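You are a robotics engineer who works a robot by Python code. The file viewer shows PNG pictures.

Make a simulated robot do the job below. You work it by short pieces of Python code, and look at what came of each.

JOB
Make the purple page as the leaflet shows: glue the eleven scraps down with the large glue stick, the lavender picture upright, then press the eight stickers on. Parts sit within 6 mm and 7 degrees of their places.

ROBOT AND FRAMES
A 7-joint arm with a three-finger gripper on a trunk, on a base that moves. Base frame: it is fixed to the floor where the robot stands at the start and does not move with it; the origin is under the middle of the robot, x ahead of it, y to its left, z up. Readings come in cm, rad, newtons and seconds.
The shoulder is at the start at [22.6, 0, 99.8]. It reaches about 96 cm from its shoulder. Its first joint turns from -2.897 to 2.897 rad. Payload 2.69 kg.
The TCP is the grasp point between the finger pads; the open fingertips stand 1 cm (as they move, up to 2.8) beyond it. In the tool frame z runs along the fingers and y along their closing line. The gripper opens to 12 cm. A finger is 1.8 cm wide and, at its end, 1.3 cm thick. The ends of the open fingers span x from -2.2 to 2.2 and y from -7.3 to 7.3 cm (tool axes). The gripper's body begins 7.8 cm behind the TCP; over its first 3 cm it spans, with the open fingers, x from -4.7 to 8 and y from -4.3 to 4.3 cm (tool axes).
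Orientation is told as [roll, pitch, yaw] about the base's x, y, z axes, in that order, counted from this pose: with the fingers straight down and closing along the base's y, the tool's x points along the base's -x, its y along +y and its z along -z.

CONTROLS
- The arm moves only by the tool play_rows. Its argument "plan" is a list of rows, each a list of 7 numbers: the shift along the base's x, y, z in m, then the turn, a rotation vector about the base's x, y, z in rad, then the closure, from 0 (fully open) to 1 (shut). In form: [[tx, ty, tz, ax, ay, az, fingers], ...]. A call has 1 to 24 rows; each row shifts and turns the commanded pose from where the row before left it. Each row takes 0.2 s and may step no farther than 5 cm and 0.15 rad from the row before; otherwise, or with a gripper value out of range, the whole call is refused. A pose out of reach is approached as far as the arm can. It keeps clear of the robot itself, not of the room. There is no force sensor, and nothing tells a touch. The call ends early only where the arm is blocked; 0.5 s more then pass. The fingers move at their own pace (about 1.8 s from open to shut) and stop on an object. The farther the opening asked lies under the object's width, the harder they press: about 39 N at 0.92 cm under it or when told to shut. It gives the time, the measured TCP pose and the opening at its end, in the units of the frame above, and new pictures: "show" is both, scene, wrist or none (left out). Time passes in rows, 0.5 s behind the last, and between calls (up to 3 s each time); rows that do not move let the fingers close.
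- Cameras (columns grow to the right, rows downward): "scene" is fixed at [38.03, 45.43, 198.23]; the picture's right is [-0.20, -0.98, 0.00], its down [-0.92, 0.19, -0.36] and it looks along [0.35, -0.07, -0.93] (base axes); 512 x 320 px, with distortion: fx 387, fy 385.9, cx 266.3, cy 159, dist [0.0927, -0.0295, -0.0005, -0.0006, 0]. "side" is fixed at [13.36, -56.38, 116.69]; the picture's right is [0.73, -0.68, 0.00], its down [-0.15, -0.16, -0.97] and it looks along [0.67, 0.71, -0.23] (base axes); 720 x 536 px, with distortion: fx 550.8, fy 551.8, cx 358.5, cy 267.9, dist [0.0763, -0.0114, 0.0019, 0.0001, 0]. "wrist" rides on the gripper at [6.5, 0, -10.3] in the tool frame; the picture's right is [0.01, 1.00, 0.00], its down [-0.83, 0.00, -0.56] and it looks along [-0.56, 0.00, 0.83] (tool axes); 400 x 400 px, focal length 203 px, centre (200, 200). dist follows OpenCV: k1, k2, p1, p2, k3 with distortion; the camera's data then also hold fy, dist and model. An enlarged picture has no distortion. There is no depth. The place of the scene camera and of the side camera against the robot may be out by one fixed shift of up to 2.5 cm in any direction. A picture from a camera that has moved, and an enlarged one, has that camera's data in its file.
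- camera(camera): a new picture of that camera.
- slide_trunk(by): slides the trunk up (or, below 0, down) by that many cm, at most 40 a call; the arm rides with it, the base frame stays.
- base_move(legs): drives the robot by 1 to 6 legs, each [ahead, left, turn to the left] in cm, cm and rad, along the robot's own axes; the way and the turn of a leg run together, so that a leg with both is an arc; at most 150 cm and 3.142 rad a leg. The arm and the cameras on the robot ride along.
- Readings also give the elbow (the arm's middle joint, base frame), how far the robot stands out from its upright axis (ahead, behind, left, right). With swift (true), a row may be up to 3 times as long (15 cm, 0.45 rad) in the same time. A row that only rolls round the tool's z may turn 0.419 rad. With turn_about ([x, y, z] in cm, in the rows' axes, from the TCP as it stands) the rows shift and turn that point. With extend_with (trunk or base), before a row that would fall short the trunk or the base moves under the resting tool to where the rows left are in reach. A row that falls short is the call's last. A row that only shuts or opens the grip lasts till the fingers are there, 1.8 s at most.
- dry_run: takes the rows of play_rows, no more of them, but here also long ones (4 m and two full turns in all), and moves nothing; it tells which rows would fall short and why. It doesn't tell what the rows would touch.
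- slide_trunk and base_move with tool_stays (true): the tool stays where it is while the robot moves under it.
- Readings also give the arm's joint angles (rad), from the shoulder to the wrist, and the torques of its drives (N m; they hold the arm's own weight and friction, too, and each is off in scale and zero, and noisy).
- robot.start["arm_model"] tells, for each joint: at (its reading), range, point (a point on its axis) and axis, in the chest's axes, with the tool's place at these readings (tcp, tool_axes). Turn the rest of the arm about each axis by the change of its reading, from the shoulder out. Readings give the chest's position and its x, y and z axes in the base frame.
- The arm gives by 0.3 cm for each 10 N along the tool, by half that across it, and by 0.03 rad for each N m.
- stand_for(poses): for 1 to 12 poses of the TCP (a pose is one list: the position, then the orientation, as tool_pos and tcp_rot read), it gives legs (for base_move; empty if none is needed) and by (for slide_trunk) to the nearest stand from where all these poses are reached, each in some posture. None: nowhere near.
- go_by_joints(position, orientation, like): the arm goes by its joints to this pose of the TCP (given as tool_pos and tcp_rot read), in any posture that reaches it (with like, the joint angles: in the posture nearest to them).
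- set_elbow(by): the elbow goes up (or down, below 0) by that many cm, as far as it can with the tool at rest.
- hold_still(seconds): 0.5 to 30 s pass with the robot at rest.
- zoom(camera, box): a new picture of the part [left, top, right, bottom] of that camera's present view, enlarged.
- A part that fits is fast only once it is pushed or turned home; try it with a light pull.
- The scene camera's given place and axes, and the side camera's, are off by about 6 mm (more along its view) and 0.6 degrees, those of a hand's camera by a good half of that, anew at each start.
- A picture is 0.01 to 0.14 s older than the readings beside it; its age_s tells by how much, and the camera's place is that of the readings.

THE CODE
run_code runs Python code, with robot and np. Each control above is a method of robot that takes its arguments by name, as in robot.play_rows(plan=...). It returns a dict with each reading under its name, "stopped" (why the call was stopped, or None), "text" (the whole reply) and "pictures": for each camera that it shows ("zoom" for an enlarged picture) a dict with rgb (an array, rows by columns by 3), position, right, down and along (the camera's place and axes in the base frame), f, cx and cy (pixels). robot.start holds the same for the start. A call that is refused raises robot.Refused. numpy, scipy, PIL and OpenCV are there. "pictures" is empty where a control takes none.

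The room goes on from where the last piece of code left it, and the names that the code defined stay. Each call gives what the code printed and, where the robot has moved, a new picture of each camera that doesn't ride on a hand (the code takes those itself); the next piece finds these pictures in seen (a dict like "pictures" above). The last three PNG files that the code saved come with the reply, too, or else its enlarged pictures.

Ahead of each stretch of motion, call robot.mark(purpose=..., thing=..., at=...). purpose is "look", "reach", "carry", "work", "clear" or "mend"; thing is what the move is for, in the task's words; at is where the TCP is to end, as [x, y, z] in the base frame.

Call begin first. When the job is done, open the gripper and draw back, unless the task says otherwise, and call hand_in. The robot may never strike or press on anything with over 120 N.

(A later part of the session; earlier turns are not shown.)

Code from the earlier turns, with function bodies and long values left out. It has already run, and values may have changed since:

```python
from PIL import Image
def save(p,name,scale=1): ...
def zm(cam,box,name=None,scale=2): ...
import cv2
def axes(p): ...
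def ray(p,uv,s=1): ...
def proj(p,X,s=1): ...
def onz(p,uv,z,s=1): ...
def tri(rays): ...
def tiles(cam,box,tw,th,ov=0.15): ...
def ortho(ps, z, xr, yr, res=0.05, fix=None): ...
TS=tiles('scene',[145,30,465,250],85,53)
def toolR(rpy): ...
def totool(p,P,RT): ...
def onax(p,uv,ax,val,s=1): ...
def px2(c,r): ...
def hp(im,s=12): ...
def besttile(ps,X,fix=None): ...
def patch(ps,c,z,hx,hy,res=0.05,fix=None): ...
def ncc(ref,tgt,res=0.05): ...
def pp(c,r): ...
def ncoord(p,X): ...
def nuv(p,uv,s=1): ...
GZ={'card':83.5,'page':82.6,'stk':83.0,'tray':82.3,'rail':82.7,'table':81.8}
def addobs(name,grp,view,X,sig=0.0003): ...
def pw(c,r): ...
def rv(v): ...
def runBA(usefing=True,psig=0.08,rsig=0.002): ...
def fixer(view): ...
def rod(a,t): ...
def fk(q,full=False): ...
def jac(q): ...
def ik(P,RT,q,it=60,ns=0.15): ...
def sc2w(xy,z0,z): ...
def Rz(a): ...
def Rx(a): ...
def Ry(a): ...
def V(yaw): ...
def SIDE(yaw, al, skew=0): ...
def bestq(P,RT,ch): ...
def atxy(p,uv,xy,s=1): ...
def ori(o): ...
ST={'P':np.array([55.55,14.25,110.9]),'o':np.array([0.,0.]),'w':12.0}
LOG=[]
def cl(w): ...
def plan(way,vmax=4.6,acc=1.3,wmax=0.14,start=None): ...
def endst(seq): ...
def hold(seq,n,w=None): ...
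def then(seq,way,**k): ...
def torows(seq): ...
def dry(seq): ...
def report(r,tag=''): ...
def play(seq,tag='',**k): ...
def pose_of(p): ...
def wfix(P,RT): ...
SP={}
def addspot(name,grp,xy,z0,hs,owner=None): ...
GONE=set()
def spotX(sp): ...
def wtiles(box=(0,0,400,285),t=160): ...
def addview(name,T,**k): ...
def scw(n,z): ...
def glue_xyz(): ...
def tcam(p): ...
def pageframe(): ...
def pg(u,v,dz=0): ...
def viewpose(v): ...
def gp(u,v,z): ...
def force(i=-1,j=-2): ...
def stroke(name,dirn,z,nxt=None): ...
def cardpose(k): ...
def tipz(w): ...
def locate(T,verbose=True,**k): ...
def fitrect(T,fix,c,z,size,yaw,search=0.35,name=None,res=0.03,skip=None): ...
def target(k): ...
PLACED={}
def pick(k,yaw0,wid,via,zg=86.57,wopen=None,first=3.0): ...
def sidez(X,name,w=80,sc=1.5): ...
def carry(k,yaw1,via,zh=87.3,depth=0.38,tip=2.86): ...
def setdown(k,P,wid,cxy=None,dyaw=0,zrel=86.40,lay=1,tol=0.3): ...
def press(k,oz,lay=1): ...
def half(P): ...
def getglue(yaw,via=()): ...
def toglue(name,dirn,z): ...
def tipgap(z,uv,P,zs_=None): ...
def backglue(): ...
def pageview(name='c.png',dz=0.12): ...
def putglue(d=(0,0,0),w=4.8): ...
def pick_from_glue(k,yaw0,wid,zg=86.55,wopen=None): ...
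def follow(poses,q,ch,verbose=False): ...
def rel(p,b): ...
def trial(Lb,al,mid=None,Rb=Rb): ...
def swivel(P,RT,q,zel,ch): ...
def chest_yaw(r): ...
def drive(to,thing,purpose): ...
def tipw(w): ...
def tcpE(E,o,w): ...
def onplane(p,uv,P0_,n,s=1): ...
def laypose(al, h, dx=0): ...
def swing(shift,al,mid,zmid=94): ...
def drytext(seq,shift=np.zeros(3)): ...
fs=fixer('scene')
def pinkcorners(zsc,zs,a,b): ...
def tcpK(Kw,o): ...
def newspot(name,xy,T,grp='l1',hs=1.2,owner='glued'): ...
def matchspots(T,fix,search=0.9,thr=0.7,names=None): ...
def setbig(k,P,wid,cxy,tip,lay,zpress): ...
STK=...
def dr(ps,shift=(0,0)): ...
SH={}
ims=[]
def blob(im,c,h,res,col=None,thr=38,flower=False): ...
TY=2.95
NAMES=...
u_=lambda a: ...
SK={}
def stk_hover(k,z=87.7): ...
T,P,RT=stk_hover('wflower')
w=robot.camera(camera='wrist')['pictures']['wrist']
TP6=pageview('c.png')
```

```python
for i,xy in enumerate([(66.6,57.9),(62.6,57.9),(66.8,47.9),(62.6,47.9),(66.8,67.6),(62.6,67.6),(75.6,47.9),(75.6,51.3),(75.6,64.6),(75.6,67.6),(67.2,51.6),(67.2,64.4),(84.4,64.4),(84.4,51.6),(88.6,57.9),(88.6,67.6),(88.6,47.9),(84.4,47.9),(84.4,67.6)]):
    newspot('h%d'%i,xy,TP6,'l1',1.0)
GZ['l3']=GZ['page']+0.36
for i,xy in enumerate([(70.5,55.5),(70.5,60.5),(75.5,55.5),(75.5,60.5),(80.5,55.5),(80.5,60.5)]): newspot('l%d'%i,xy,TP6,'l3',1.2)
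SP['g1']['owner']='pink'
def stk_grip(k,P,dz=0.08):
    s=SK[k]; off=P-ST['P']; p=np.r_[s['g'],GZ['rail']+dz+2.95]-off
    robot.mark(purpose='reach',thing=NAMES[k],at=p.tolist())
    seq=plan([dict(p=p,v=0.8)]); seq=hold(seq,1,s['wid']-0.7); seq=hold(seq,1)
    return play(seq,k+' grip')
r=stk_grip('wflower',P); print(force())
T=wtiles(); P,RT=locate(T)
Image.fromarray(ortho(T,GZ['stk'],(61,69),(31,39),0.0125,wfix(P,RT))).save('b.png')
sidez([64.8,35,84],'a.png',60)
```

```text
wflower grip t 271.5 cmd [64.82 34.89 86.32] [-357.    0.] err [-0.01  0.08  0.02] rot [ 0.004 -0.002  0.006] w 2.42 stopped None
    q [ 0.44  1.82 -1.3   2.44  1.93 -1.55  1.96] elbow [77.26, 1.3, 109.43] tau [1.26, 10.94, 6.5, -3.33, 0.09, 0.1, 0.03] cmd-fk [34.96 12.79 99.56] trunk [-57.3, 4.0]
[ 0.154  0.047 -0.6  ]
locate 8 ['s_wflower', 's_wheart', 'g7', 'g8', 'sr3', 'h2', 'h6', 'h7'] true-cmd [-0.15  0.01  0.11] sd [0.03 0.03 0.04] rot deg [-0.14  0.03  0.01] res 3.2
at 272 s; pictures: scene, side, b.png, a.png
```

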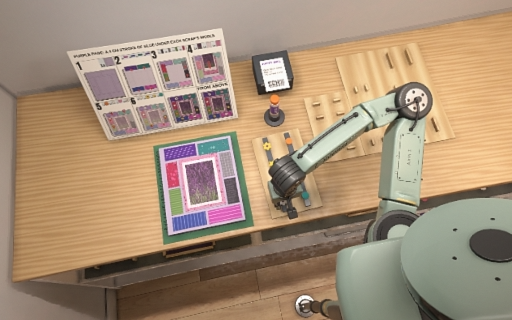

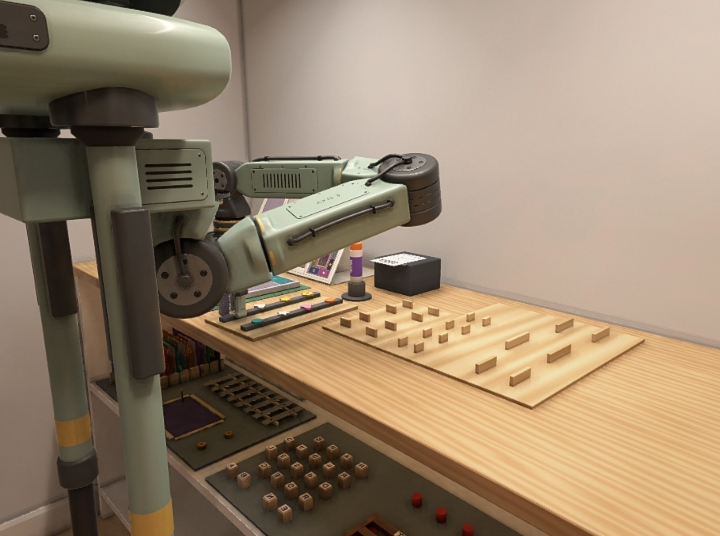

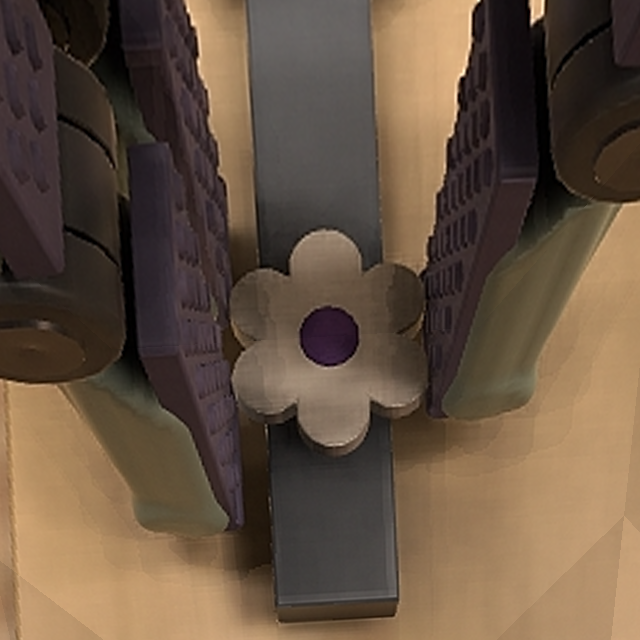

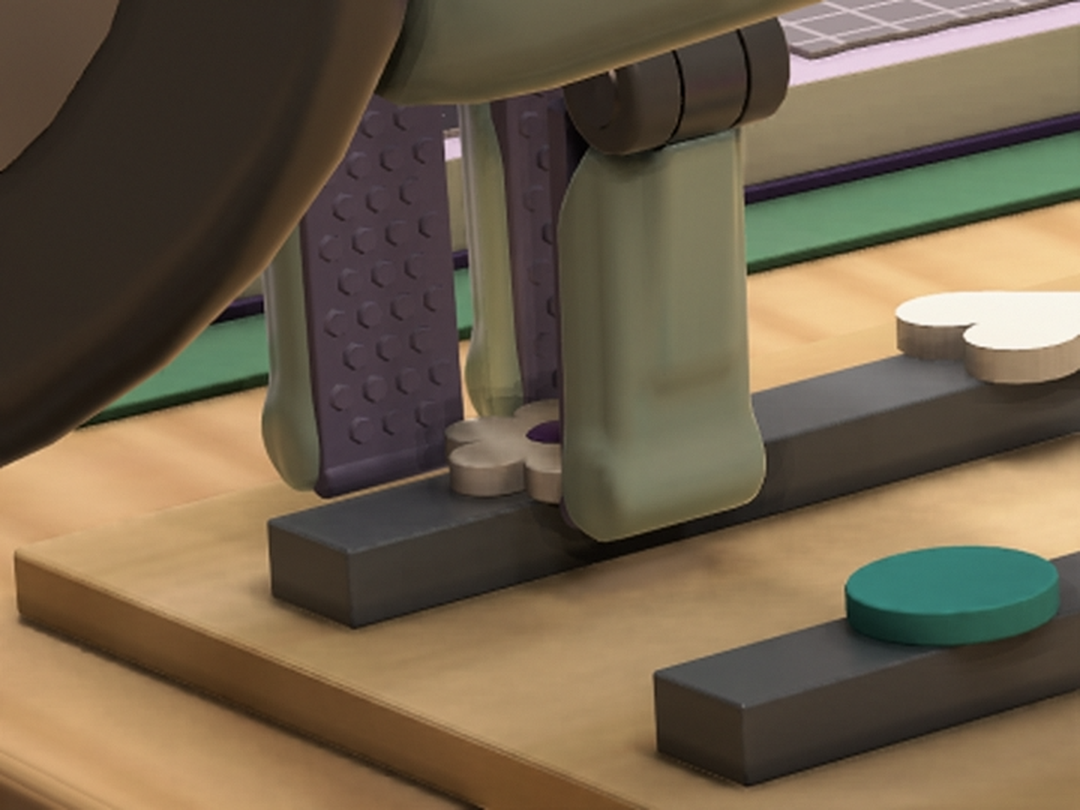

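```python
from scipy.ndimage import gaussian_filter1d, map_coordinates
from scipy.optimize import minimize
for k,s in SK.items():
    C=(SH[k]['L']@Rz(1.9)[:2,:2].T+SH[k]['c']-s['org'])@Rz(TY)[:2,:2]
    C=gaussian_filter1d(C,2.5,axis=0,mode='wrap'); t=np.roll(C,-2,0)-np.roll(C,2,0); n=np.c_[t[:,1],-t[:,0]]; n/=np.linalg.norm(n,axis=1)[:,None]
    if np.mean(np.sum(n*(C-C.mean(0)),1))<0: n=-n
    s['C']=(C+0.03*n)[::4]; s['N']=n[::4]
def fitstk(T,fix,k,c,z,yaw,rng=0.45,arng=15):
    s=SK[k]; h=2.3; res=0.0125; im=patch(T,c,z,h,h,res,fix); f=cv2.GaussianBlur(np.log(im.astype(np.float32)+25),(0,0),2.0)
    gx=-np.gradient(f,axis=0); gy=-np.gradient(f,axis=1)
    def px(X): return (c[0]+h-X[:,0])/res-.5,(c[1]+h-X[:,1])/res-.5
    def sco(x):
        R=Rz(yaw+x[2])[:2,:2]; X=np.array(c[:2])+x[:2]+s['C']@R.T; N=s['N']@R.T; i,j=px(X)
        i=np.clip(i,0,f.shape[0]-1).astype(np.float32)[None]; j=np.clip(j,0,f.shape[1]-1).astype(np.float32)[None]
        g=cv2.remap(gx,j,i,cv2.INTER_LINEAR)[0]*N[:,:1]+cv2.remap(gy,j,i,cv2.INTER_LINEAR)[0]*N[:,1:]
        return -np.mean(np.minimum(np.linalg.norm(g,axis=1),0.06))
    A=[0] if ('dot' in k or k=='orange') else np.arange(-arng,arng+1,3)
    G=[np.array([a,b,t]) for a in np.arange(-rng,rng+.01,0.04) for b in np.arange(-rng,rng+.01,0.04) for t in A]
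    x=min(G,key=sco); x=minimize(sco,x,method='Nelder-Mead',options=dict(initial_simplex=np.vstack([x,x+np.diag([.02,.02,1.5 if len(A)>1 else 1e-6])]))).x
    X=np.array(c[:2])+x[:2]+s['C']@Rz(yaw+x[2])[:2,:2].T; i,j=px(X); v=im.copy()
    for a,b in zip(i,j): cv2.circle(v,(int(round(b)),int(round(a))),1,(0,255,0),-1)
    return np.array(c[:2])+x[:2],yaw+x[2],v[:368,:368],-sco(x)
def stk_carry(k,P,RT,T,gap=0.7):
    s=SK[k]; c,yw,v,q_=fitstk(T,wfix(P,RT),k,s['org'],GZ['stk'],TY); print('held',c.round(2),round(yw,1),round(q_,3))
    s['loc']=RT.T@(np.r_[c,GZ['stk']]-P); s['dy']=yw-s['y1']; print('in tool',s['loc'].round(2)); s['v0']=v
    assert abs(yw-TY)<6 and np.linalg.norm(c-s['org'])<0.35,'look first'
    GONE.add(k); X=target(s['scrap'])[0]; y2=s['y2']-(yw-TY)+target(s['scrap'])[1]
    p=np.r_[X[:2],GZ['l1']+0.41+gap]-ori((y2,0))@s['loc']-[0,0,0.08]
    a=ST['P'].copy(); d=p[:2]-a[:2]; d/=np.linalg.norm(d)
    robot.mark(purpose='carry',thing=NAMES[k],at=(p-[0,0,gap]).tolist())
    way=[dict(p=a+[0,0,1.2],v=1.0,r=0.5,o=ST['o']),dict(p=[*(a[:2]+d*1.5),90.5],r=3.5),dict(p=[*(p[:2]-d*1.0),90.5],r=3.5,o=(y2,0)),dict(p=p,v=1.6)]
    r=play(plan(way),k+' over'); T=wtiles(); P,RT=locate(T); E=P+RT@s['loc']
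    yn=np.degrees(np.arctan2(RT[1,1],RT[0,1]))-90; ye=((s['dy']+yn)+180)%360-180
    c,yw,v2,q_=fitstk(T,wfix(P,RT),k,E[:2],E[2],ye); print('expected',E.round(2),round(ye,1),'seen',c.round(2),round(yw,1),round(q_,3),'target',X.round(2))
    Image.fromarray(np.hstack([v,v2])).save('a.png'); s['over']=(c,yw,E[2]); return T,P,RT
T,P,RT=stk_carry('wflower',P,RT,T)
save(robot.camera(camera='wrist')['pictures']['wrist'],'b.png',2)
```

```text
held [64.78 34.89] 3.0 0.057
in tool [-0.11 -0.01  2.66]
wflower over t 274.6 cmd [86.72 63.25 87.11] [-360.1    0. ] err [0.02 0.22 0.17] rot [ 0.001 -0.001  0.002] w 2.42 stopped None
    q [-0.38  1.77 -1.58  1.    1.74 -1.67  1.38] elbow [76.54, 28.93, 106.52] tau [1.93, 22.27, 7.66, -0.94, 0.02, 0.21, 0.15] cmd-fk [35.12 12.49 99.51] trunk [-57.3, 4.0]
locate 7 ['g0', 'g5', 'h13', 'h14', 'h18', 'l4', 'l5'] true-cmd [-0.07  0.14  0.08] sd [0.02 0.02 0.03] rot deg [-0.23 -0.01 -0.04] res 3.1
expected [86.76 63.37 84.53] -0.0 seen [86.75 63.37] 0.2 0.052 target [86.83 63.24 83.3 ]
at 275 s; pictures: scene, side, a.png, b.png
```

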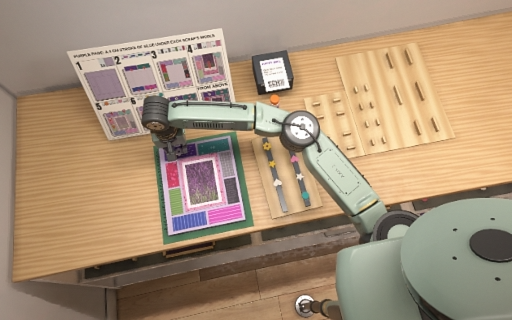

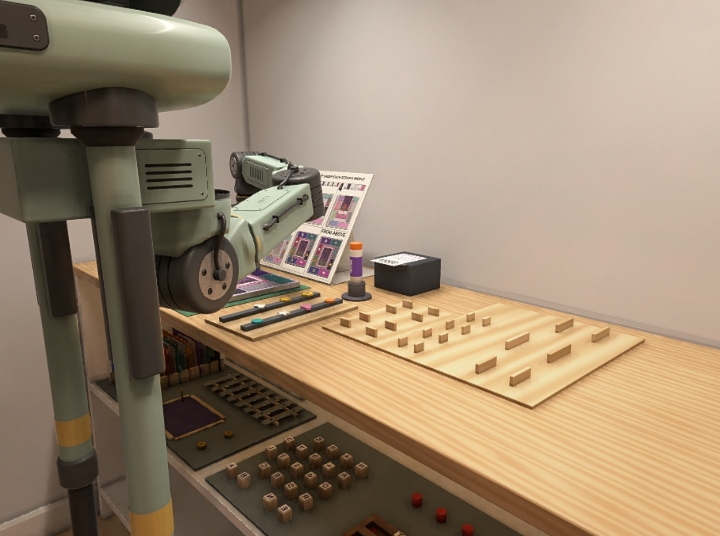

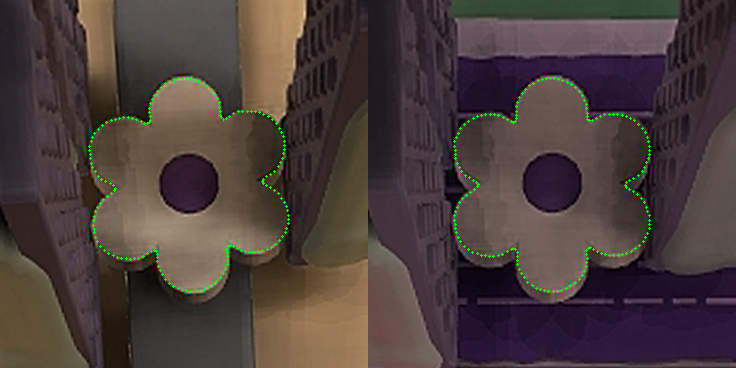

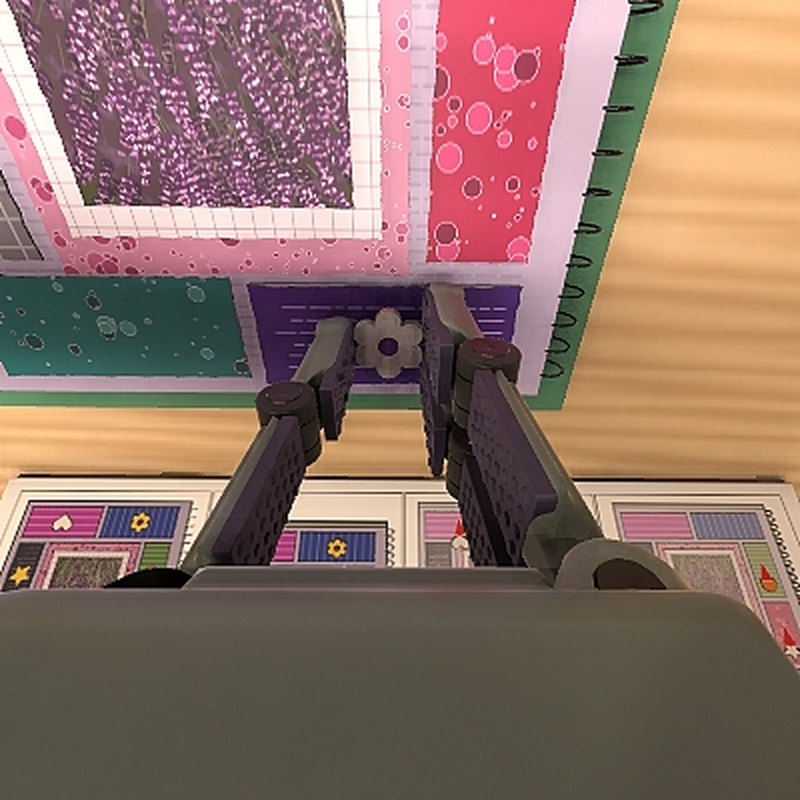

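```python
def stk_set(k,P,RT,defl=0.9):
    s=SK[k]; c,yw,zt=s['over']; X,ty,_=target(s['scrap']); off=P-ST['P']; ztop=GZ['l1']+0.41
    p=ST['P']+np.r_[(X[:2]-c)*0.8,ztop-zt-0.08]; p[2]=max(p[2],GZ['l1']+2.95-off[2]-0.12); o=ST['o']+[0 if ('dot' in k or k=='orange') else ty-yw,0]
    robot.mark(purpose='carry',thing=NAMES[k],at=p.tolist())
    seq=plan([dict(p=p,v=0.5,o=o)]); seq=hold(seq,2); r=play(seq,k+' down'); print('F',force().round(1))
    up=np.r_[p[:2]-(RT@s['loc'])[:2]*0+(RT@s['loc'])[:2]*s.get('ctr',0.5),ztop+0.4+2.95-off[2]]
    robot.mark(purpose='work',thing='press the '+NAMES[k]+' on',at=(up-[0,0,0.4+defl]).tolist())
    seq=hold([],1,s['wid']+0.7); seq=then(seq,[dict(p=up,v=0.7)]); seq=hold(seq,1); r=play(seq,k+' free')
    T=wtiles(); P,RT=locate(T); c,yw,v,q_=fitstk(T,wfix(P,RT),k,X[:2],ztop,ty); print('lies',c.round(2),'off',(c-X[:2]).round(2),round(yw-ty,1),round(q_,3)); Image.fromarray(v).save('b.png'); s['lies']=(c,yw)
    assert np.linalg.norm(c-X[:2])<0.33 and abs(yw-ty)<4,'look first'
    stk_press(k,P,defl)
def stk_press(k,P,defl=0.9):
    off=P-ST['P']; p=ST['P'].copy(); p[2]=GZ['l1']+0.41+2.93-defl-off[2]
    seq=hold([],1,0.5); seq=then(seq,[dict(p=p,v=0.5)]); seq=hold(seq,4)
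    r=play(seq,k+' press'); print('F',force().round(1)); PLACED[k]=r['time_s']
stk_set('wflower',P,RT)
T=wtiles(); P,RT=locate(T); Image.fromarray(ortho(T,83.83,(82.8,90.8),(59.2,67.2),0.0125,wfix(P,RT))).save('c.png')
```

```text
wflower down t 275.5 cmd [86.79 63.15 86.33] [-360.2    0. ] err [-0.12  0.19  0.17] rot [ 0.001 -0.003  0.005] w 2.42 stopped None
    q [-0.37  1.77 -1.61  1.02  1.76 -1.64  1.38] elbow [76.61, 28.43, 106.67] tau [0.89, 20.38, 6.18, -1.12, 0.28, -0.12, 0.03] cmd-fk [35.24 12.48 99.46] trunk [-57.3, 4.0]
F [1.3 1.  3.1]
wflower free t 276.7 cmd [86.84 63.14 87.1 ] [-360.2    0. ] err [0.05 0.1  0.03] rot [ 0.003 -0.005 -0.002] w 3.14 stopped None
    q [-0.36  1.78 -1.6   1.02  1.76 -1.65  1.39] elbow [76.73, 28.88, 106.79] tau [0.66, 22.39, 7.68, -1.83, 0.03, 0.03, 0.05] cmd-fk [35.21 12.6  99.64] trunk [-57.3, 4.0]
locate 6 ['g0', 'g5', 'h13', 'h18', 'l4', 'l5'] true-cmd [-0.1   0.03 -0.01] sd [0.02 0.02 0.03] rot deg [-0.17 -0.03 -0.33] res 2.8
lies [86.68 63.27] off [-0.15  0.03] 0.1 0.06
wflower press t 279.1 cmd [86.84 63.14 85.87] [-360.2    0. ] err [-0.11  0.08  0.96] rot [ 0.006 -0.007 -0.004] w 0.53 stopped None
    q [-0.36  1.77 -1.6   1.03  1.75 -1.64  1.39] elbow [76.76, 28.66, 106.42] tau [-0.06, 14.27, 3.52, -0.07, 0.38, 0.08, 0.1] cmd-fk [35.15 12.58 98.83] trunk [-57.3, 4.0]
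F [ 1.4 -0.5 14.1]
locate 2 ['g0', 'h14'] true-cmd [ 0.07 -0.13  0.47] sd [0.06 0.06 0.12] rot deg [-0.03 -0.02 -0.01] res 0.8
at 279 s; pictures: scene, side, b.png, c.png
```

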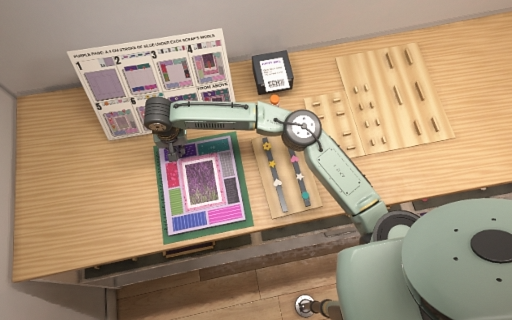

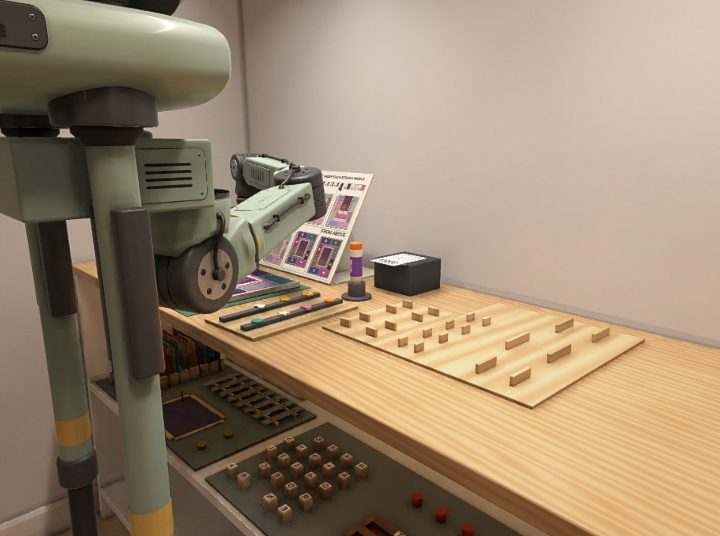

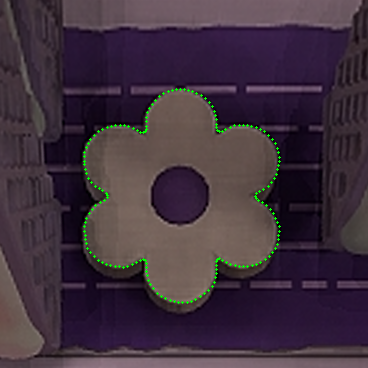

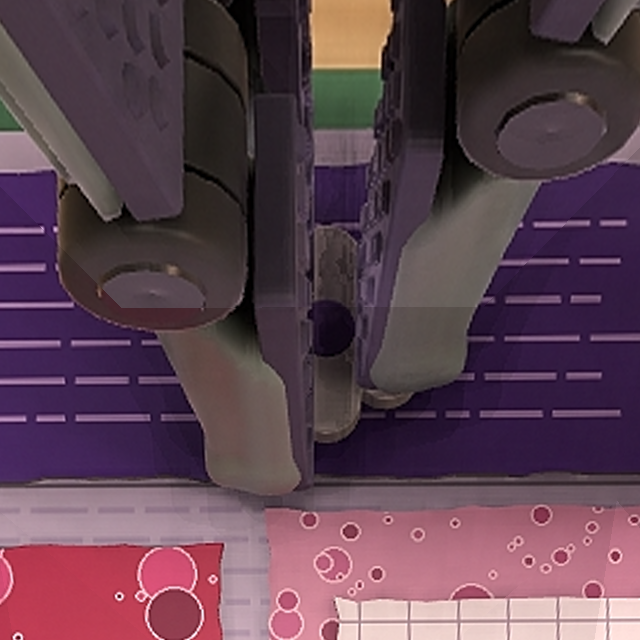

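```python
def stk_get(k,dz=0.08):
    T,P,RT=stk_hover(k); s=SK[k]
    c,yw,v,q_=fitstk(T,wfix(P,RT),k,s['org'],GZ['stk'],TY); print('seen',c.round(2),'off',(c-s['org']).round(2),round(yw,1),round(q_,3)); Image.fromarray(v).save('b.png')
    off=P-ST['P']; assert np.abs(off).max()<0.3 and np.linalg.norm(c-s['org'])<0.2,'look first'
    P_=P.copy(); P_[:2]-=c-s['org']; P_[2]=ST['P'][2]+0.7*off[2]+0.3*0.07
    r=stk_grip(k,P_,dz); print('F',force().round(1))
    T=wtiles(); GONE.add(k); P,RT=locate(T)
    c,yw,v2,q_=fitstk(T,wfix(P,RT),k,s['org'],GZ['stk'],TY); Image.fromarray(np.hstack([v,v2])).save('b.png'); print('gripped',c.round(2),round(yw,1),'tips z',round(P[2]-2.95,2))
    return T,P,RT
T,P,RT=stk_get('orange',0.1)
sidez([83.7,28.7,84],'a.png',60)
TP7=tiles('scene',[150,128,260,245],85,53); print(fitstk(TP7,fs,'wflower',target('purple')[0][:2],83.83,0)[:2])
```

```text
orange hover t 282.0 cmd [83.72 28.7  87.7 ] [-357.    0.] err [0.   0.29 0.12] rot [-0.003 -0.003  0.002] w 3.59 stopped None
    q [ 0.65  1.77 -1.37  2.04  1.83 -1.65  1.36] elbow [74.53, -6.04, 107.87] tau [0.95, 13.74, 8.66, -2.32, 0.03, 0.05, 0.12] cmd-fk [34.85 12.47 99.6 ] trunk [-57.3, 4.0]
locate 3 ['s_orange', 's_pheart', 'sr1'] true-cmd [-0.06  0.18  0.03] sd [0.03 0.03 0.08] rot deg [0.02 0.01 0.03] res 1.2
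seen [83.72 28.75] off [0.   0.05] 2.9 0.058
orange grip t 283.9 cmd [83.78 28.57 86.37] [-357.    0.] err [-0.06  0.19  0.07] rot [ 0.006 -0.006 -0.   ] w 2.1 stopped None
    q [ 0.66  1.75 -1.4   2.06  1.8  -1.64  1.36] elbow [74.56, -6.12, 106.87] tau [1.01, 14.09, 8.34, -1.79, 0.11, 0.06, 0.11] cmd-fk [34.86 12.54 99.63] trunk [-57.3, 4.0]
F [ 0.4 -0.   0.4]
locate 1 ['s_pheart'] true-cmd [-0.09  0.15  0.05] sd [0.03 0.04 0.15] rot deg [ 0.01  0.   -0.02] res 0.2
gripped [83.73 28.75] 3.0 tips z 83.46
(array([86.679, 63.267]), np.float64(0.7791205080506063))
at 284 s; pictures: scene, side, b.png, a.png
```

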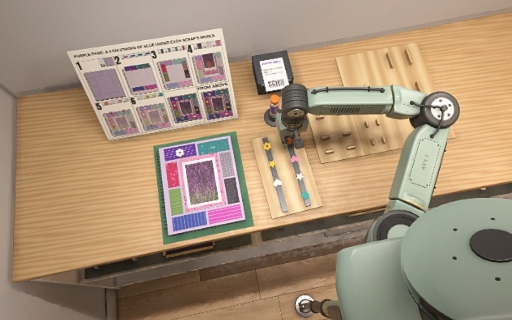

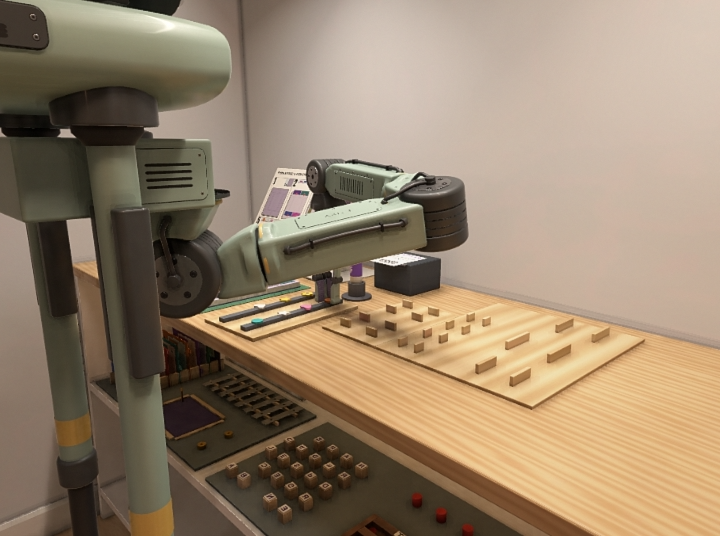

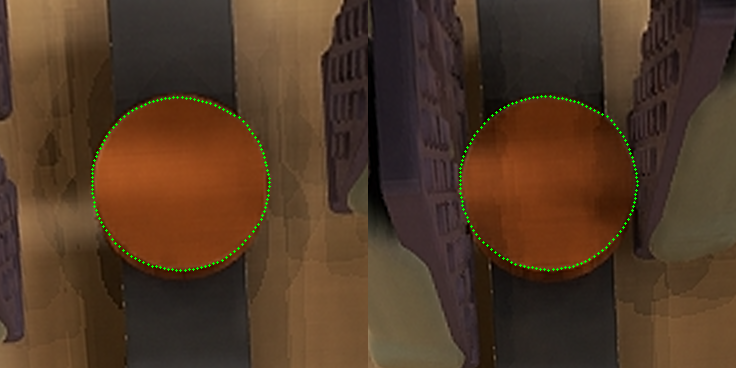

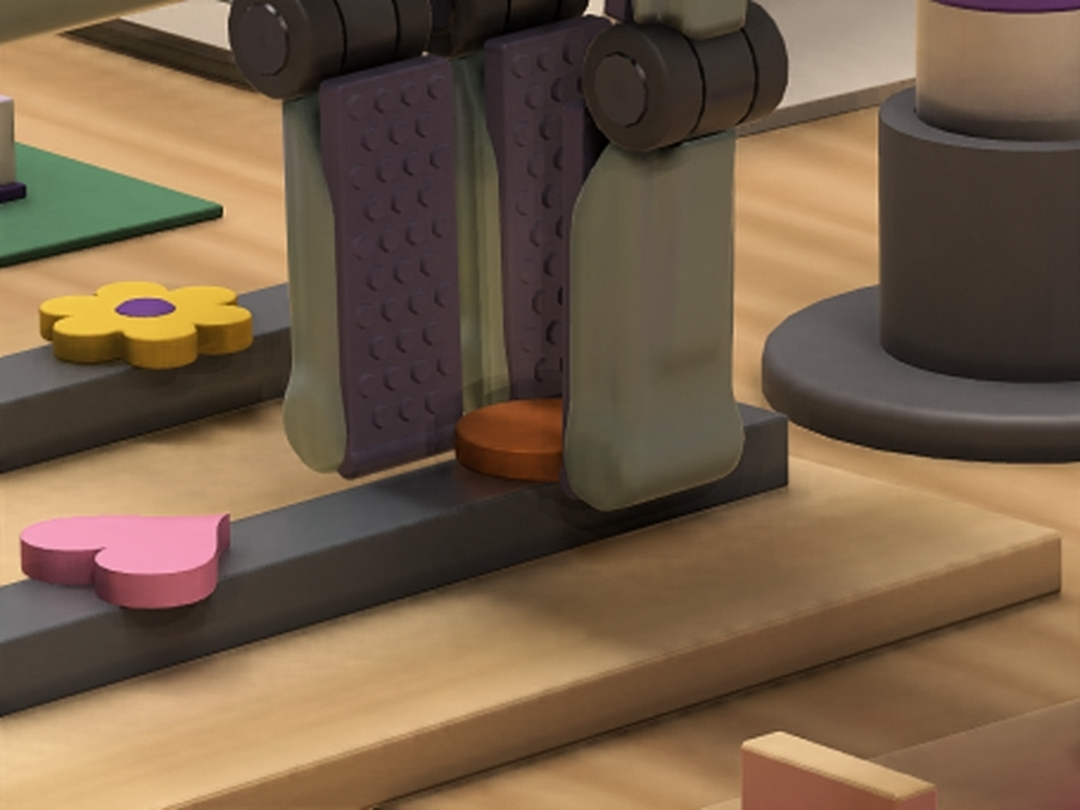

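```python
T,P,RT=stk_carry('orange',P,RT,T)
def stk_down(k,P,RT,defl=0.8):
    s=SK[k]; c,yw,zt=s['over']; X,ty,_=target(s['scrap']); ztop=GZ['l1']+0.41
    assert np.linalg.norm(X[:2]-c)<0.5 and (abs(yw-ty)<6 or 'dot' in k or k=='orange'),'look first'
    p=ST['P']+np.r_[(X[:2]-c)*0.8+[0.05,0],ztop-zt]; o=ST['o']+[0 if ('dot' in k or k=='orange') else ty-yw,0]; s['z0']=p[2]
    robot.mark(purpose='work',thing='press the '+NAMES[k]+' on',at=(p-[0,0,defl]).tolist())
    seq=plan([dict(p=p+[0,0,0.15],v=0.5,o=o),dict(p=p-[0,0,defl],v=0.4)]); seq=hold(seq,4); r=play(seq,k+' press'); print('F',force().round(1)); PLACED[k]=r['time_s']
    T=wtiles(); P,RT=locate(T); c,yw,v,q_=fitstk(T,wfix(P,RT),k,X[:2],ztop,ty); print('true z',P[2].round(2),'lies',c.round(2),'off',(c-X[:2]).round(2),round(yw-ty,1),round(q_,3),'in tool',(RT.T@(np.r_[c,ztop]-P)).round(2)); Image.fromarray(v).save('b.png'); s['lies']=(c,yw)
    return T,P,RT
T,P,RT=stk_down('orange',P,RT)
sidez([71.2,66.4,84],'c.png',50)
```

```text
held [83.73 28.75] 3.0 0.058
in tool [-0.04  0.02  2.64]
orange over t 286.9 cmd [71.19 66.41 87.09] [-360.    0.] err [0.12 0.05 0.05] rot [ 0.003 -0.001  0.003] w 2.1 stopped None
    q [-0.43  1.82 -1.59  1.35  1.82 -1.6   1.77] elbow [75.07, 30.73, 108.47] tau [1.57, 19.71, 8.78, -1.95, -0.04, 0.15, 0.11] cmd-fk [35.08 12.79 99.56] trunk [-57.3, 4.0]
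locate 14 ['g5', 'g6', 'h0', 'h4', 'h7', 'h11', 'h12', 'h13', 'h17', 'h18', 'l0', 'l1', 'l2', 'l4'] true-cmd [-0.09 -0.04 -0.03] sd [0.01 0.02 0.03] rot deg [ 0.05 -0.13  0.24] res 2.8
expected [71.15 66.4  84.42] 0.3 seen [71.13 66.39] 0.3 0.057 target [71.23 66.44 83.3 ]
orange press t 288.6 cmd [71.31 66.45 85.7 ] [-360.    0.] err [0.08 0.13 0.86] rot [ 0.004 -0.002  0.004] w 2.1 stopped None
    q [-0.43  1.83 -1.61  1.35  1.83 -1.58  1.76] elbow [75.07, 30.73, 108.47] tau [0.31, 13.98, 4.62, -0.85, 0.16, 0.49, 0.1] cmd-fk [35.08 12.7  98.72] trunk [-57.3, 4.0]
F [ 1.1 -1.4 12.3]
locate 2 ['h0', 'l0'] true-cmd [-0.07 -0.04  0.68] sd [0.04 0.07 0.11] rot deg [-0.06  0.05  0.17] res 1.1
true z 86.37 lies [71.22 66.43] off [-0.01 -0.01] 0.0 0.059 in tool [0.02 0.02 2.55]
at 289 s; pictures: scene, side, a.png, b.png, c.png
```

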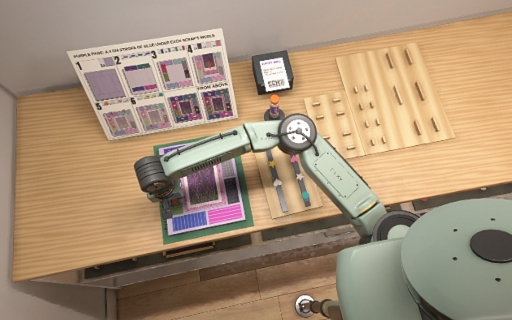

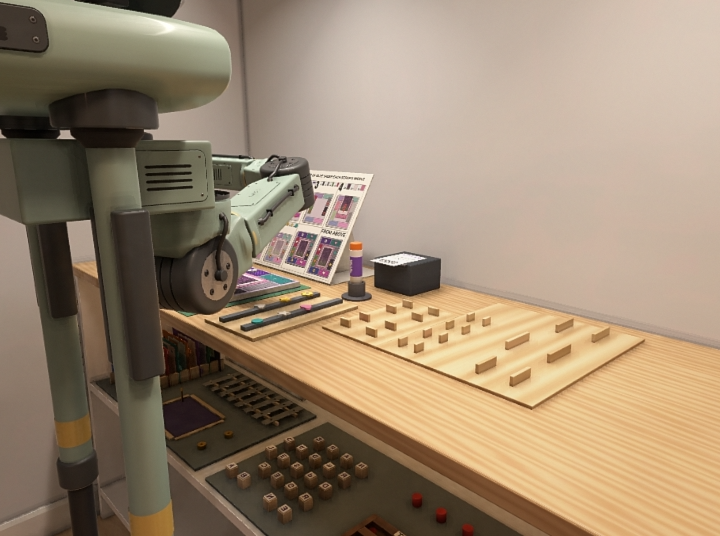

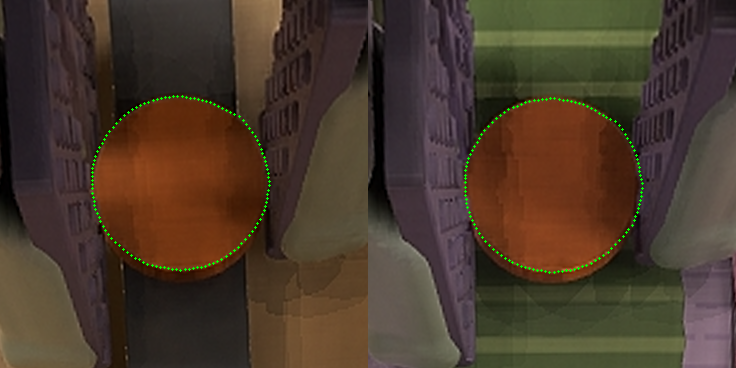

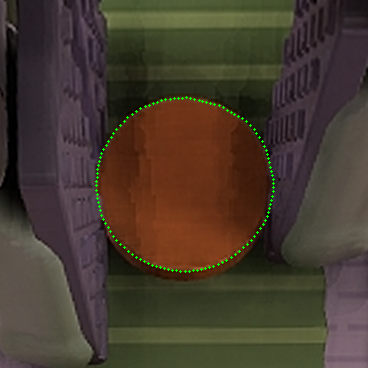

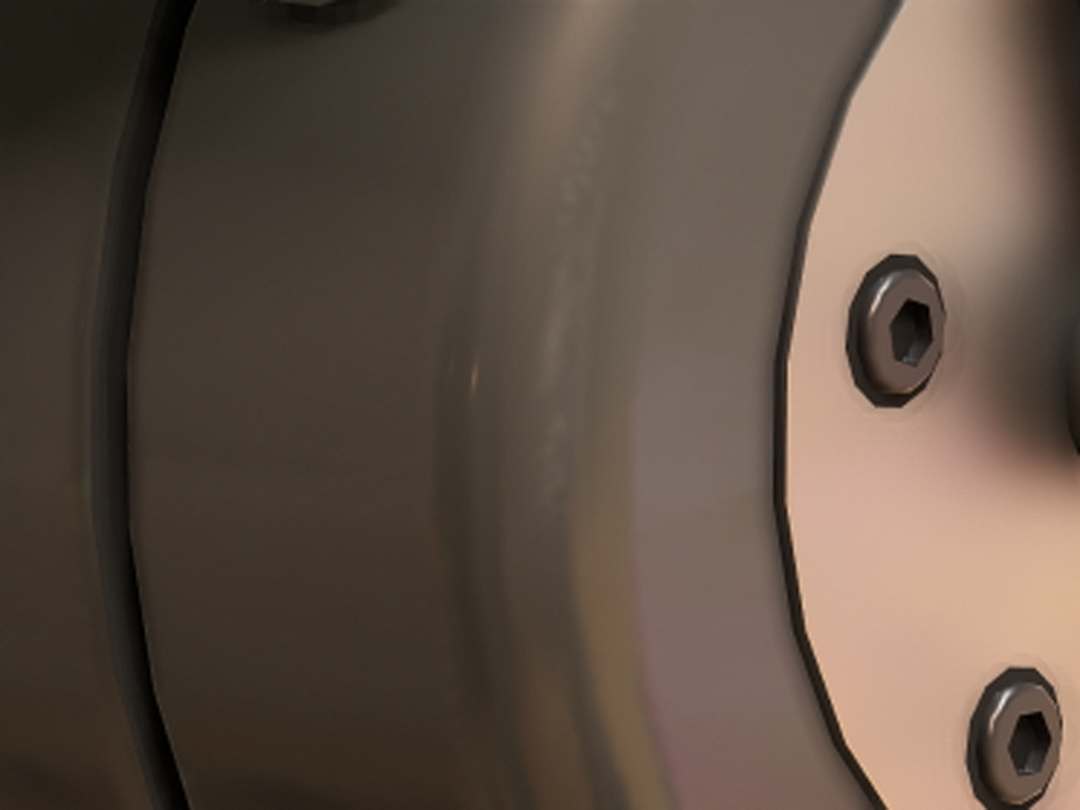

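```python
def locate_at(T,Pg,**k):
    sv=ST['P'].copy(); ST['P']=np.array(Pg,float)
    try: P,RT=locate(T,verbose=False,**k); P,RT=(lambda:(ST.update(P=P+[0.05,0,-0.05]),locate(T,**k))[1])()
    finally: ST['P']=sv
    return P,RT
Ta=T; Pa,Ra=locate_at(Ta,[ST['P'][0],ST['P'][1],86.45]); print('pressed true',Pa.round(2))
def stk_pull(k,up=0.3):
    p=ST['P'].copy(); p[2]=SK[k]['z0']+up
    robot.mark(purpose='work',thing='light pull on the '+NAMES[k],at=p.tolist())
    seq=plan([dict(p=p,v=0.5)]); r=play(hold(seq,1),k+' pull'); print('F',force(-1,-3).round(1))
    T=wtiles(); P,RT=locate_at(T,[p[0],p[1],86.55]); print('true',P.round(2),'cmd',p.round(2))
    print('sticker if flat',fitstk(T,wfix(P,RT),k,SK[k]['lies'][0],GZ['l1']+0.41,SK[k]['lies'][1])[:2]); return T,P,RT
print('sticker pressed',fitstk(Ta,wfix(Pa,Ra),'orange',SK['orange']['lies'][0],GZ['l1']+0.41,0)[:2])
T,P,RT=stk_pull('orange')
Image.fromarray(np.hstack([ortho(Ta,83.42,(66,76.5),(62,71),0.02,wfix(Pa,Ra)),ortho(T,83.42,(66,76.5),(62,71),0.02,wfix(P,RT))])).save('a.png')
```

```text
locate 10 ['g5', 'g6', 'h0', 'h4', 'h7', 'h11', 'l0', 'l1', 'l2', 'l4'] true-cmd [-0.05  0.    0.05] sd [0.01 0.02 0.03] rot deg [ 0.25 -0.03  0.33] res 4.1
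pressed true [71.19 66.44 86.52]
sticker pressed (array([71.247, 66.469]), np.float64(1.513548215748162e-07))
orange pull t 289.6 cmd [71.31 66.45 86.8 ] [-360.    0.] err [0.13 0.09 0.09] rot [ 0.002 -0.002  0.006] w 2.1 stopped None
    q [-0.43  1.83 -1.6   1.35  1.83 -1.6   1.76] elbow [75.08, 30.49, 108.67] tau [0.85, 20.1, 8.7, -2.54, 0.12, 0.04, 0.05] cmd-fk [35.14 12.75 99.34] trunk [-57.3, 4.0]
F [ 0.4  0.5 -0.9]
locate 14 ['g5', 'g6', 'g9', 'h0', 'h4', 'h7', 'h11', 'h12', 'h17', 'h18', 'l0', 'l1', 'l2', 'l4'] true-cmd [-0.05 -0.01  0.02] sd [0.01 0.02 0.02] rot deg [ 0.16 -0.11  0.3 ] res 3.1
true [71.2  66.43 86.92] cmd [71.31 66.45 86.8 ]
sticker if flat (array([71.491, 66.456]), np.float64(0.024679946087037438))
at 290 s; pictures: scene, side, a.png
```

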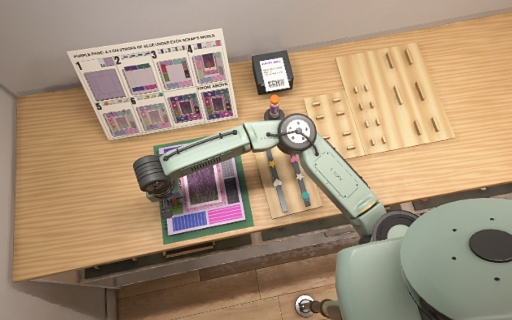

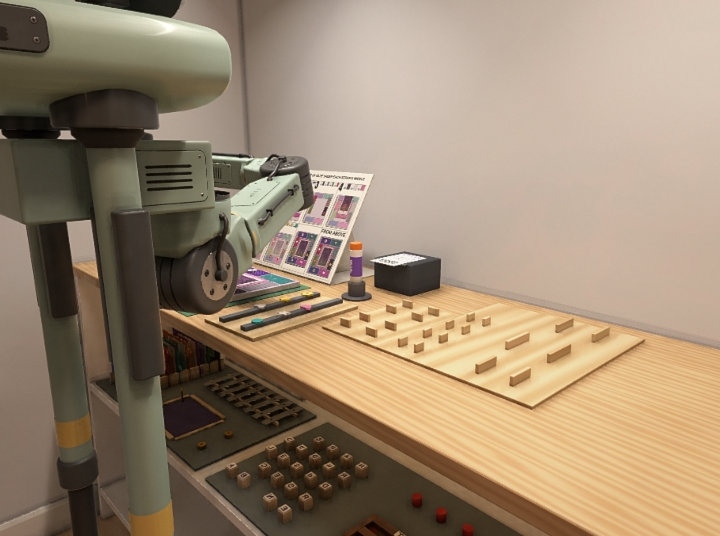

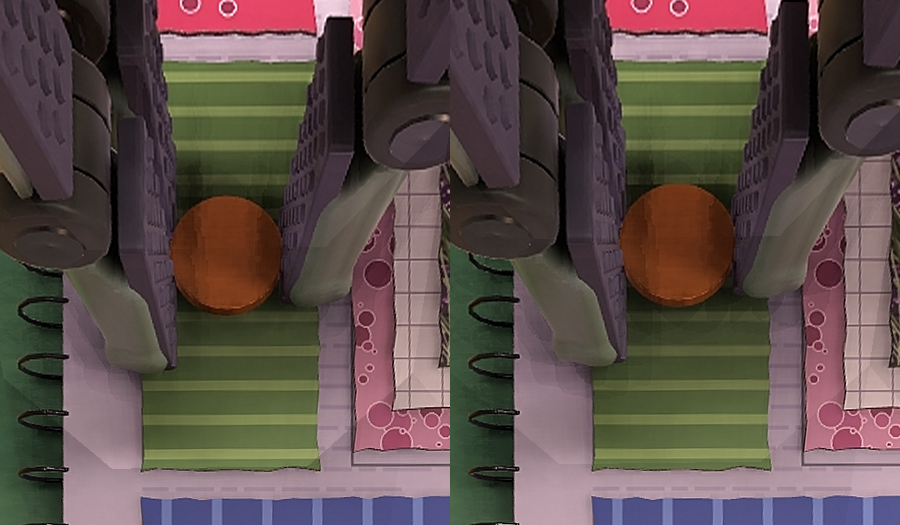

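```python
k='orange'; z0=SK[k]['z0']; p=ST['P'].copy(); REF=len(LOG)-1
robot.mark(purpose='mend',thing='press the orange dot sticker on again',at=[p[0],p[1],z0-1.7])
seq=plan([dict(p=[p[0],p[1],z0+1.3],v=0.8)]); seq=then(seq,[dict(p=[p[0],p[1],z0+0.2],v=0.8),dict(p=[p[0],p[1],z0-1.7],v=0.5)]); seq=hold(seq,8)
r=play(seq,'orange press2'); print('F',force(-1,REF-len(LOG)).round(1))
Tb=wtiles(); Pb,Rb_=locate_at(Tb,[p[0],p[1],86.45]); print('true',Pb.round(2),fitstk(Tb,wfix(Pb,Rb_),k,SK[k]['lies'][0],83.83,0)[:2])
Image.fromarray(np.hstack([ortho(Ta,83.42,(68,74.5),(63,70),0.0125,wfix(Pa,Ra)),ortho(Tb,83.42,(68,74.5),(63,70),0.0125,wfix(Pb,Rb_))])).save('a.png')
```

```text
orange press2 t 292.9 cmd [71.31 66.45 84.8 ] [-360.    0.] err [-0.03  0.17  1.64] rot [ 0.007 -0.006  0.006] w 2.1 stopped None
    q [-0.43  1.82 -1.61  1.35  1.82 -1.58  1.76] elbow [75.21, 30.77, 108.31] tau [-0.08, 6.22, -0.75, 0.71, 0.29, 0.69, 0.11] cmd-fk [35.05 12.56 98.11] trunk [-57.3, 4.0]
F [ 1.3 -2.7 29.2]
locate 11 ['g5', 'g6', 'h0', 'h4', 'h7', 'h11', 'h18', 'l0', 'l1', 'l2', 'l4'] true-cmd [-0.05 -0.    0.05] sd [0.01 0.02 0.03] rot deg [ 0.53 -0.22  0.31] res 3.2
true [71.2 66.5 86.5] (array([71.258, 66.544]), np.float64(5.000223452180409e-07))
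at 293 s; pictures: scene, side, a.png
```

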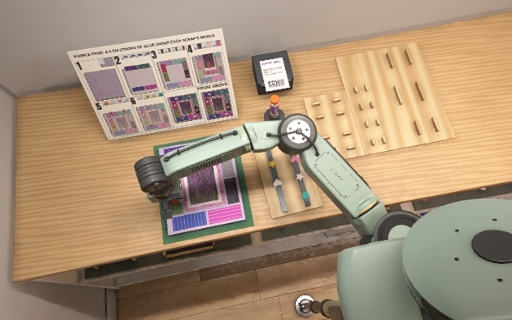

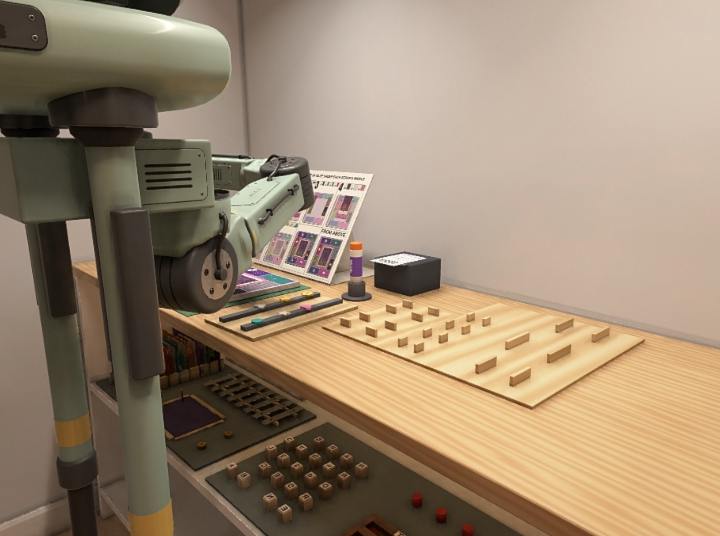

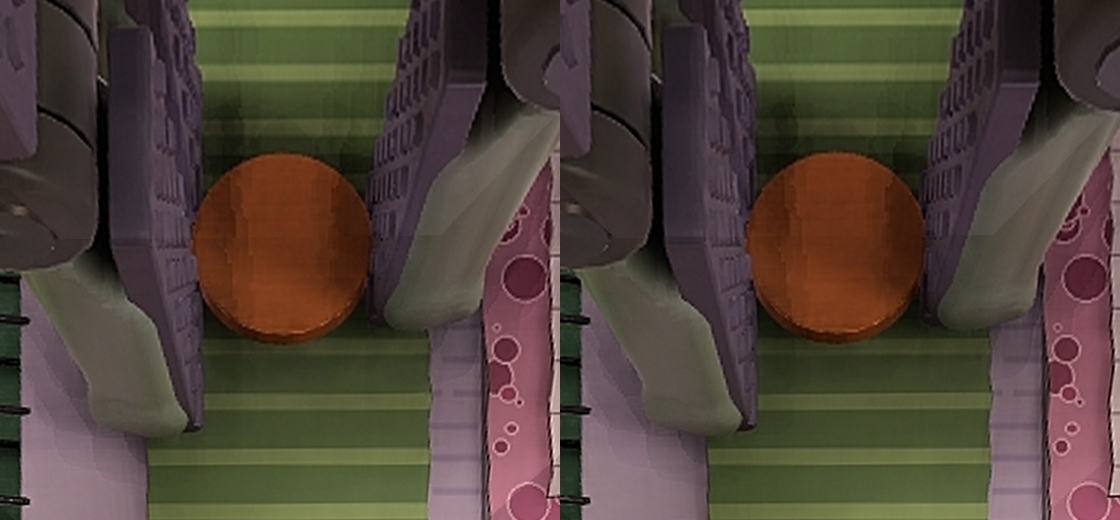

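```python
def pullstep(k,z,ref):
    p=ST['P'].copy(); p[2]=z
    robot.mark(purpose='work',thing='light pull on the '+NAMES[k],at=p.tolist())
    seq=plan([dict(p=p,v=0.5)]); r=play(hold(seq,1),k+' pull'); print('F',force(-1,ref-len(LOG)).round(1))
    T=wtiles(); P,RT=locate_at(T,[p[0],p[1],86.55]); print('true',P.round(2),'cmd',p.round(2),'sticker if flat',fitstk(T,wfix(P,RT),k,SK[k]['lies'][0],GZ['l1']+0.41,SK[k]['lies'][1])[0].round(3)); return T,P,RT
T,P,RT=pullstep('orange',86.54,REF)
```

```text
orange pull t 294.0 cmd [71.31 66.45 86.54] [-360.    0.] err [-0.    0.03  0.04] rot [ 0.003 -0.001  0.005] w 2.1 stopped None
    q [-0.43  1.82 -1.61  1.35  1.82 -1.59  1.77] elbow [75.2, 30.54, 108.65] tau [1.45, 19.61, 8.55, -2.08, 0.11, -0.03, 0.06] cmd-fk [35.11 12.78 99.52] trunk [-57.3, 4.0]
F [-0.1  0.4  0.9]
locate 14 ['g5', 'g6', 'g9', 'h0', 'h4', 'h7', 'h11', 'h12', 'h17', 'h18', 'l0', 'l1', 'l2', 'l4'] true-cmd [-0.05  0.    0.05] sd [0.01 0.01 0.03] rot deg [ 0.19 -0.15  0.31] res 4.4
true [71.19 66.43 86.61] cmd [71.31 66.45 86.54] sticker if flat [71.301 66.449]
at 294 s; pictures: scene, side, 962_zoom.png, 963_zoom.png, 964_zoom.png
```

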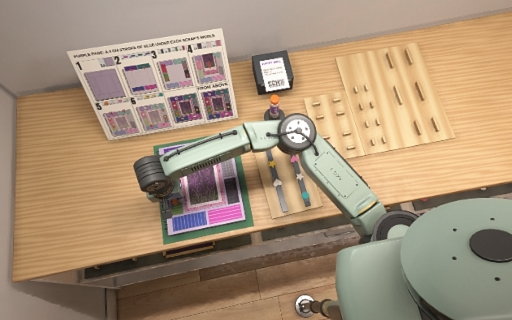

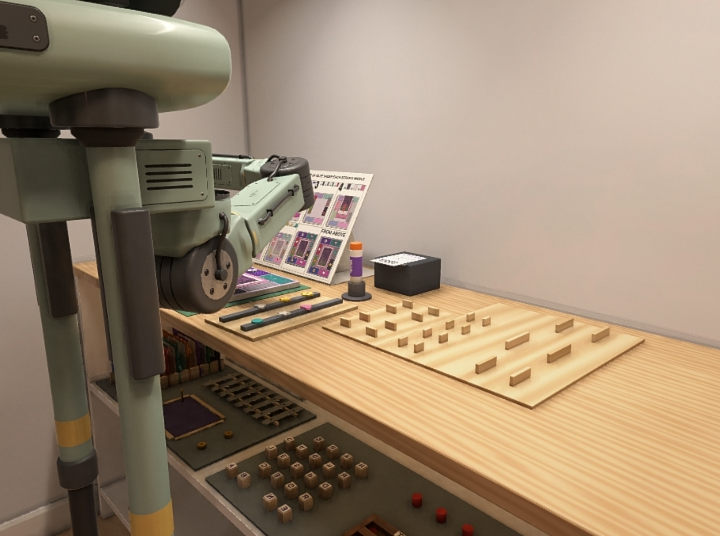

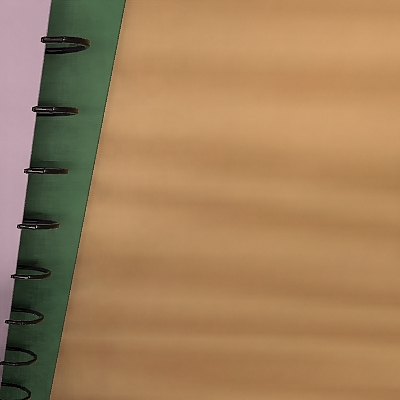

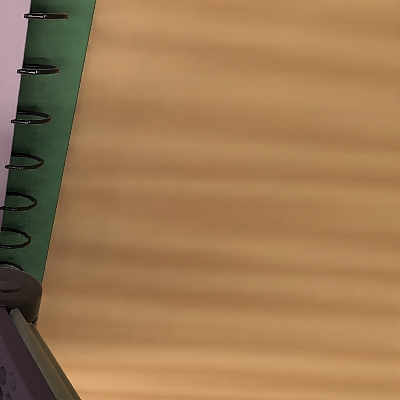

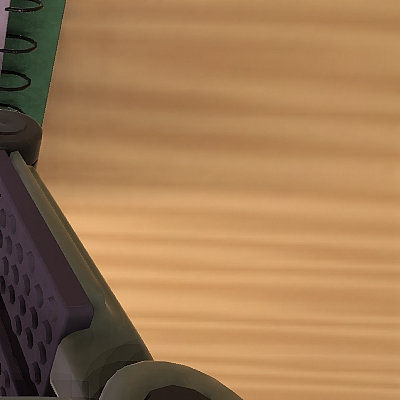

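```python
k='orange'; s=SK[k]; X,ty,_=target('green'); ztop=83.83; p=ST['P'].copy()
robot.mark(purpose='mend',thing='press the orange dot sticker on from above',at=[p[0],p[1],85.7])
seq=plan([dict(p=[p[0],p[1],86.44],v=0.4)]); seq=hold(seq,1,s['wid']+0.7); seq=then(seq,[dict(p=[p[0],p[1],87.25],v=0.7)]); seq=hold(seq,1); r=play(seq,k+' free')
T=wtiles(); P,RT=locate(T); c,yw,v,q_=fitstk(T,wfix(P,RT),k,X[:2],ztop,ty); print('lies',c.round(2),'off',(c-X[:2]).round(2)); s['lies']=(c,0)
assert np.linalg.norm(c-X[:2])<0.3
stk_press(k,P,0.95)
T=wtiles(); P,RT=locate_at(T,[p[0],p[1],86.8]); print(P)
Image.fromarray(ortho(T,83.42,(68,74.5),(63,70),0.0125,wfix(P,RT))).save('a.png')
```

```text
orange free t 295.4 cmd [71.31 66.45 87.25] [-360.    0.] err [0.06 0.1  0.23] rot [ 0.001 -0.001 -0.004] w 2.79 stopped None
    q [-0.43  1.83 -1.6   1.35  1.83 -1.6   1.77] elbow [74.99, 30.49, 108.53] tau [0.97, 19.63, 8.67, -2.42, 0.16, 0.14, 0.06] cmd-fk [35.2  12.78 99.37] trunk [-57.3, 4.0]
locate 15 ['g5', 'g6', 'h0', 'h4', 'h7', 'h8', 'h11', 'h12', 'h13', 'h17', 'h18', 'l0', 'l1', 'l2', 'l4'] true-cmd [-0.19 -0.08  0.17] sd [0.01 0.01 0.02] rot deg [ 0.09 -0.17 -0.2 ] res 4.5
lies [71.24 66.42] off [ 0.01 -0.01]
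orange press t 297.8 cmd [71.31 66.45 85.64] [-360.    0.] err [-0.08  0.05  1.03] rot [ 0.007 -0.003 -0.003] w 0.05 stopped None
    q [-0.43  1.82 -1.6   1.35  1.81 -1.59  1.78] elbow [75.11, 30.67, 108.08] tau [0.51, 12.26, 3.21, -0.58, 0.27, 0.51, 0.01] cmd-fk [35.19 12.62 98.61] trunk [-57.3, 4.0]
F [ 0.8 -1.5 16.1]
locate 13 ['g5', 'h0', 'h4', 'h7', 'h11', 'h12', 'h17', 'h18', 'l0', 'l1', 'l2', 'l3', 'l4'] true-cmd [-0.06  0.    0.04] sd [0.01 0.01 0.03] rot deg [ 0.37 -0.34 -0.22] res 3.2
[71.15  66.468 86.697]
at 298 s; pictures: scene, side, a.png
```

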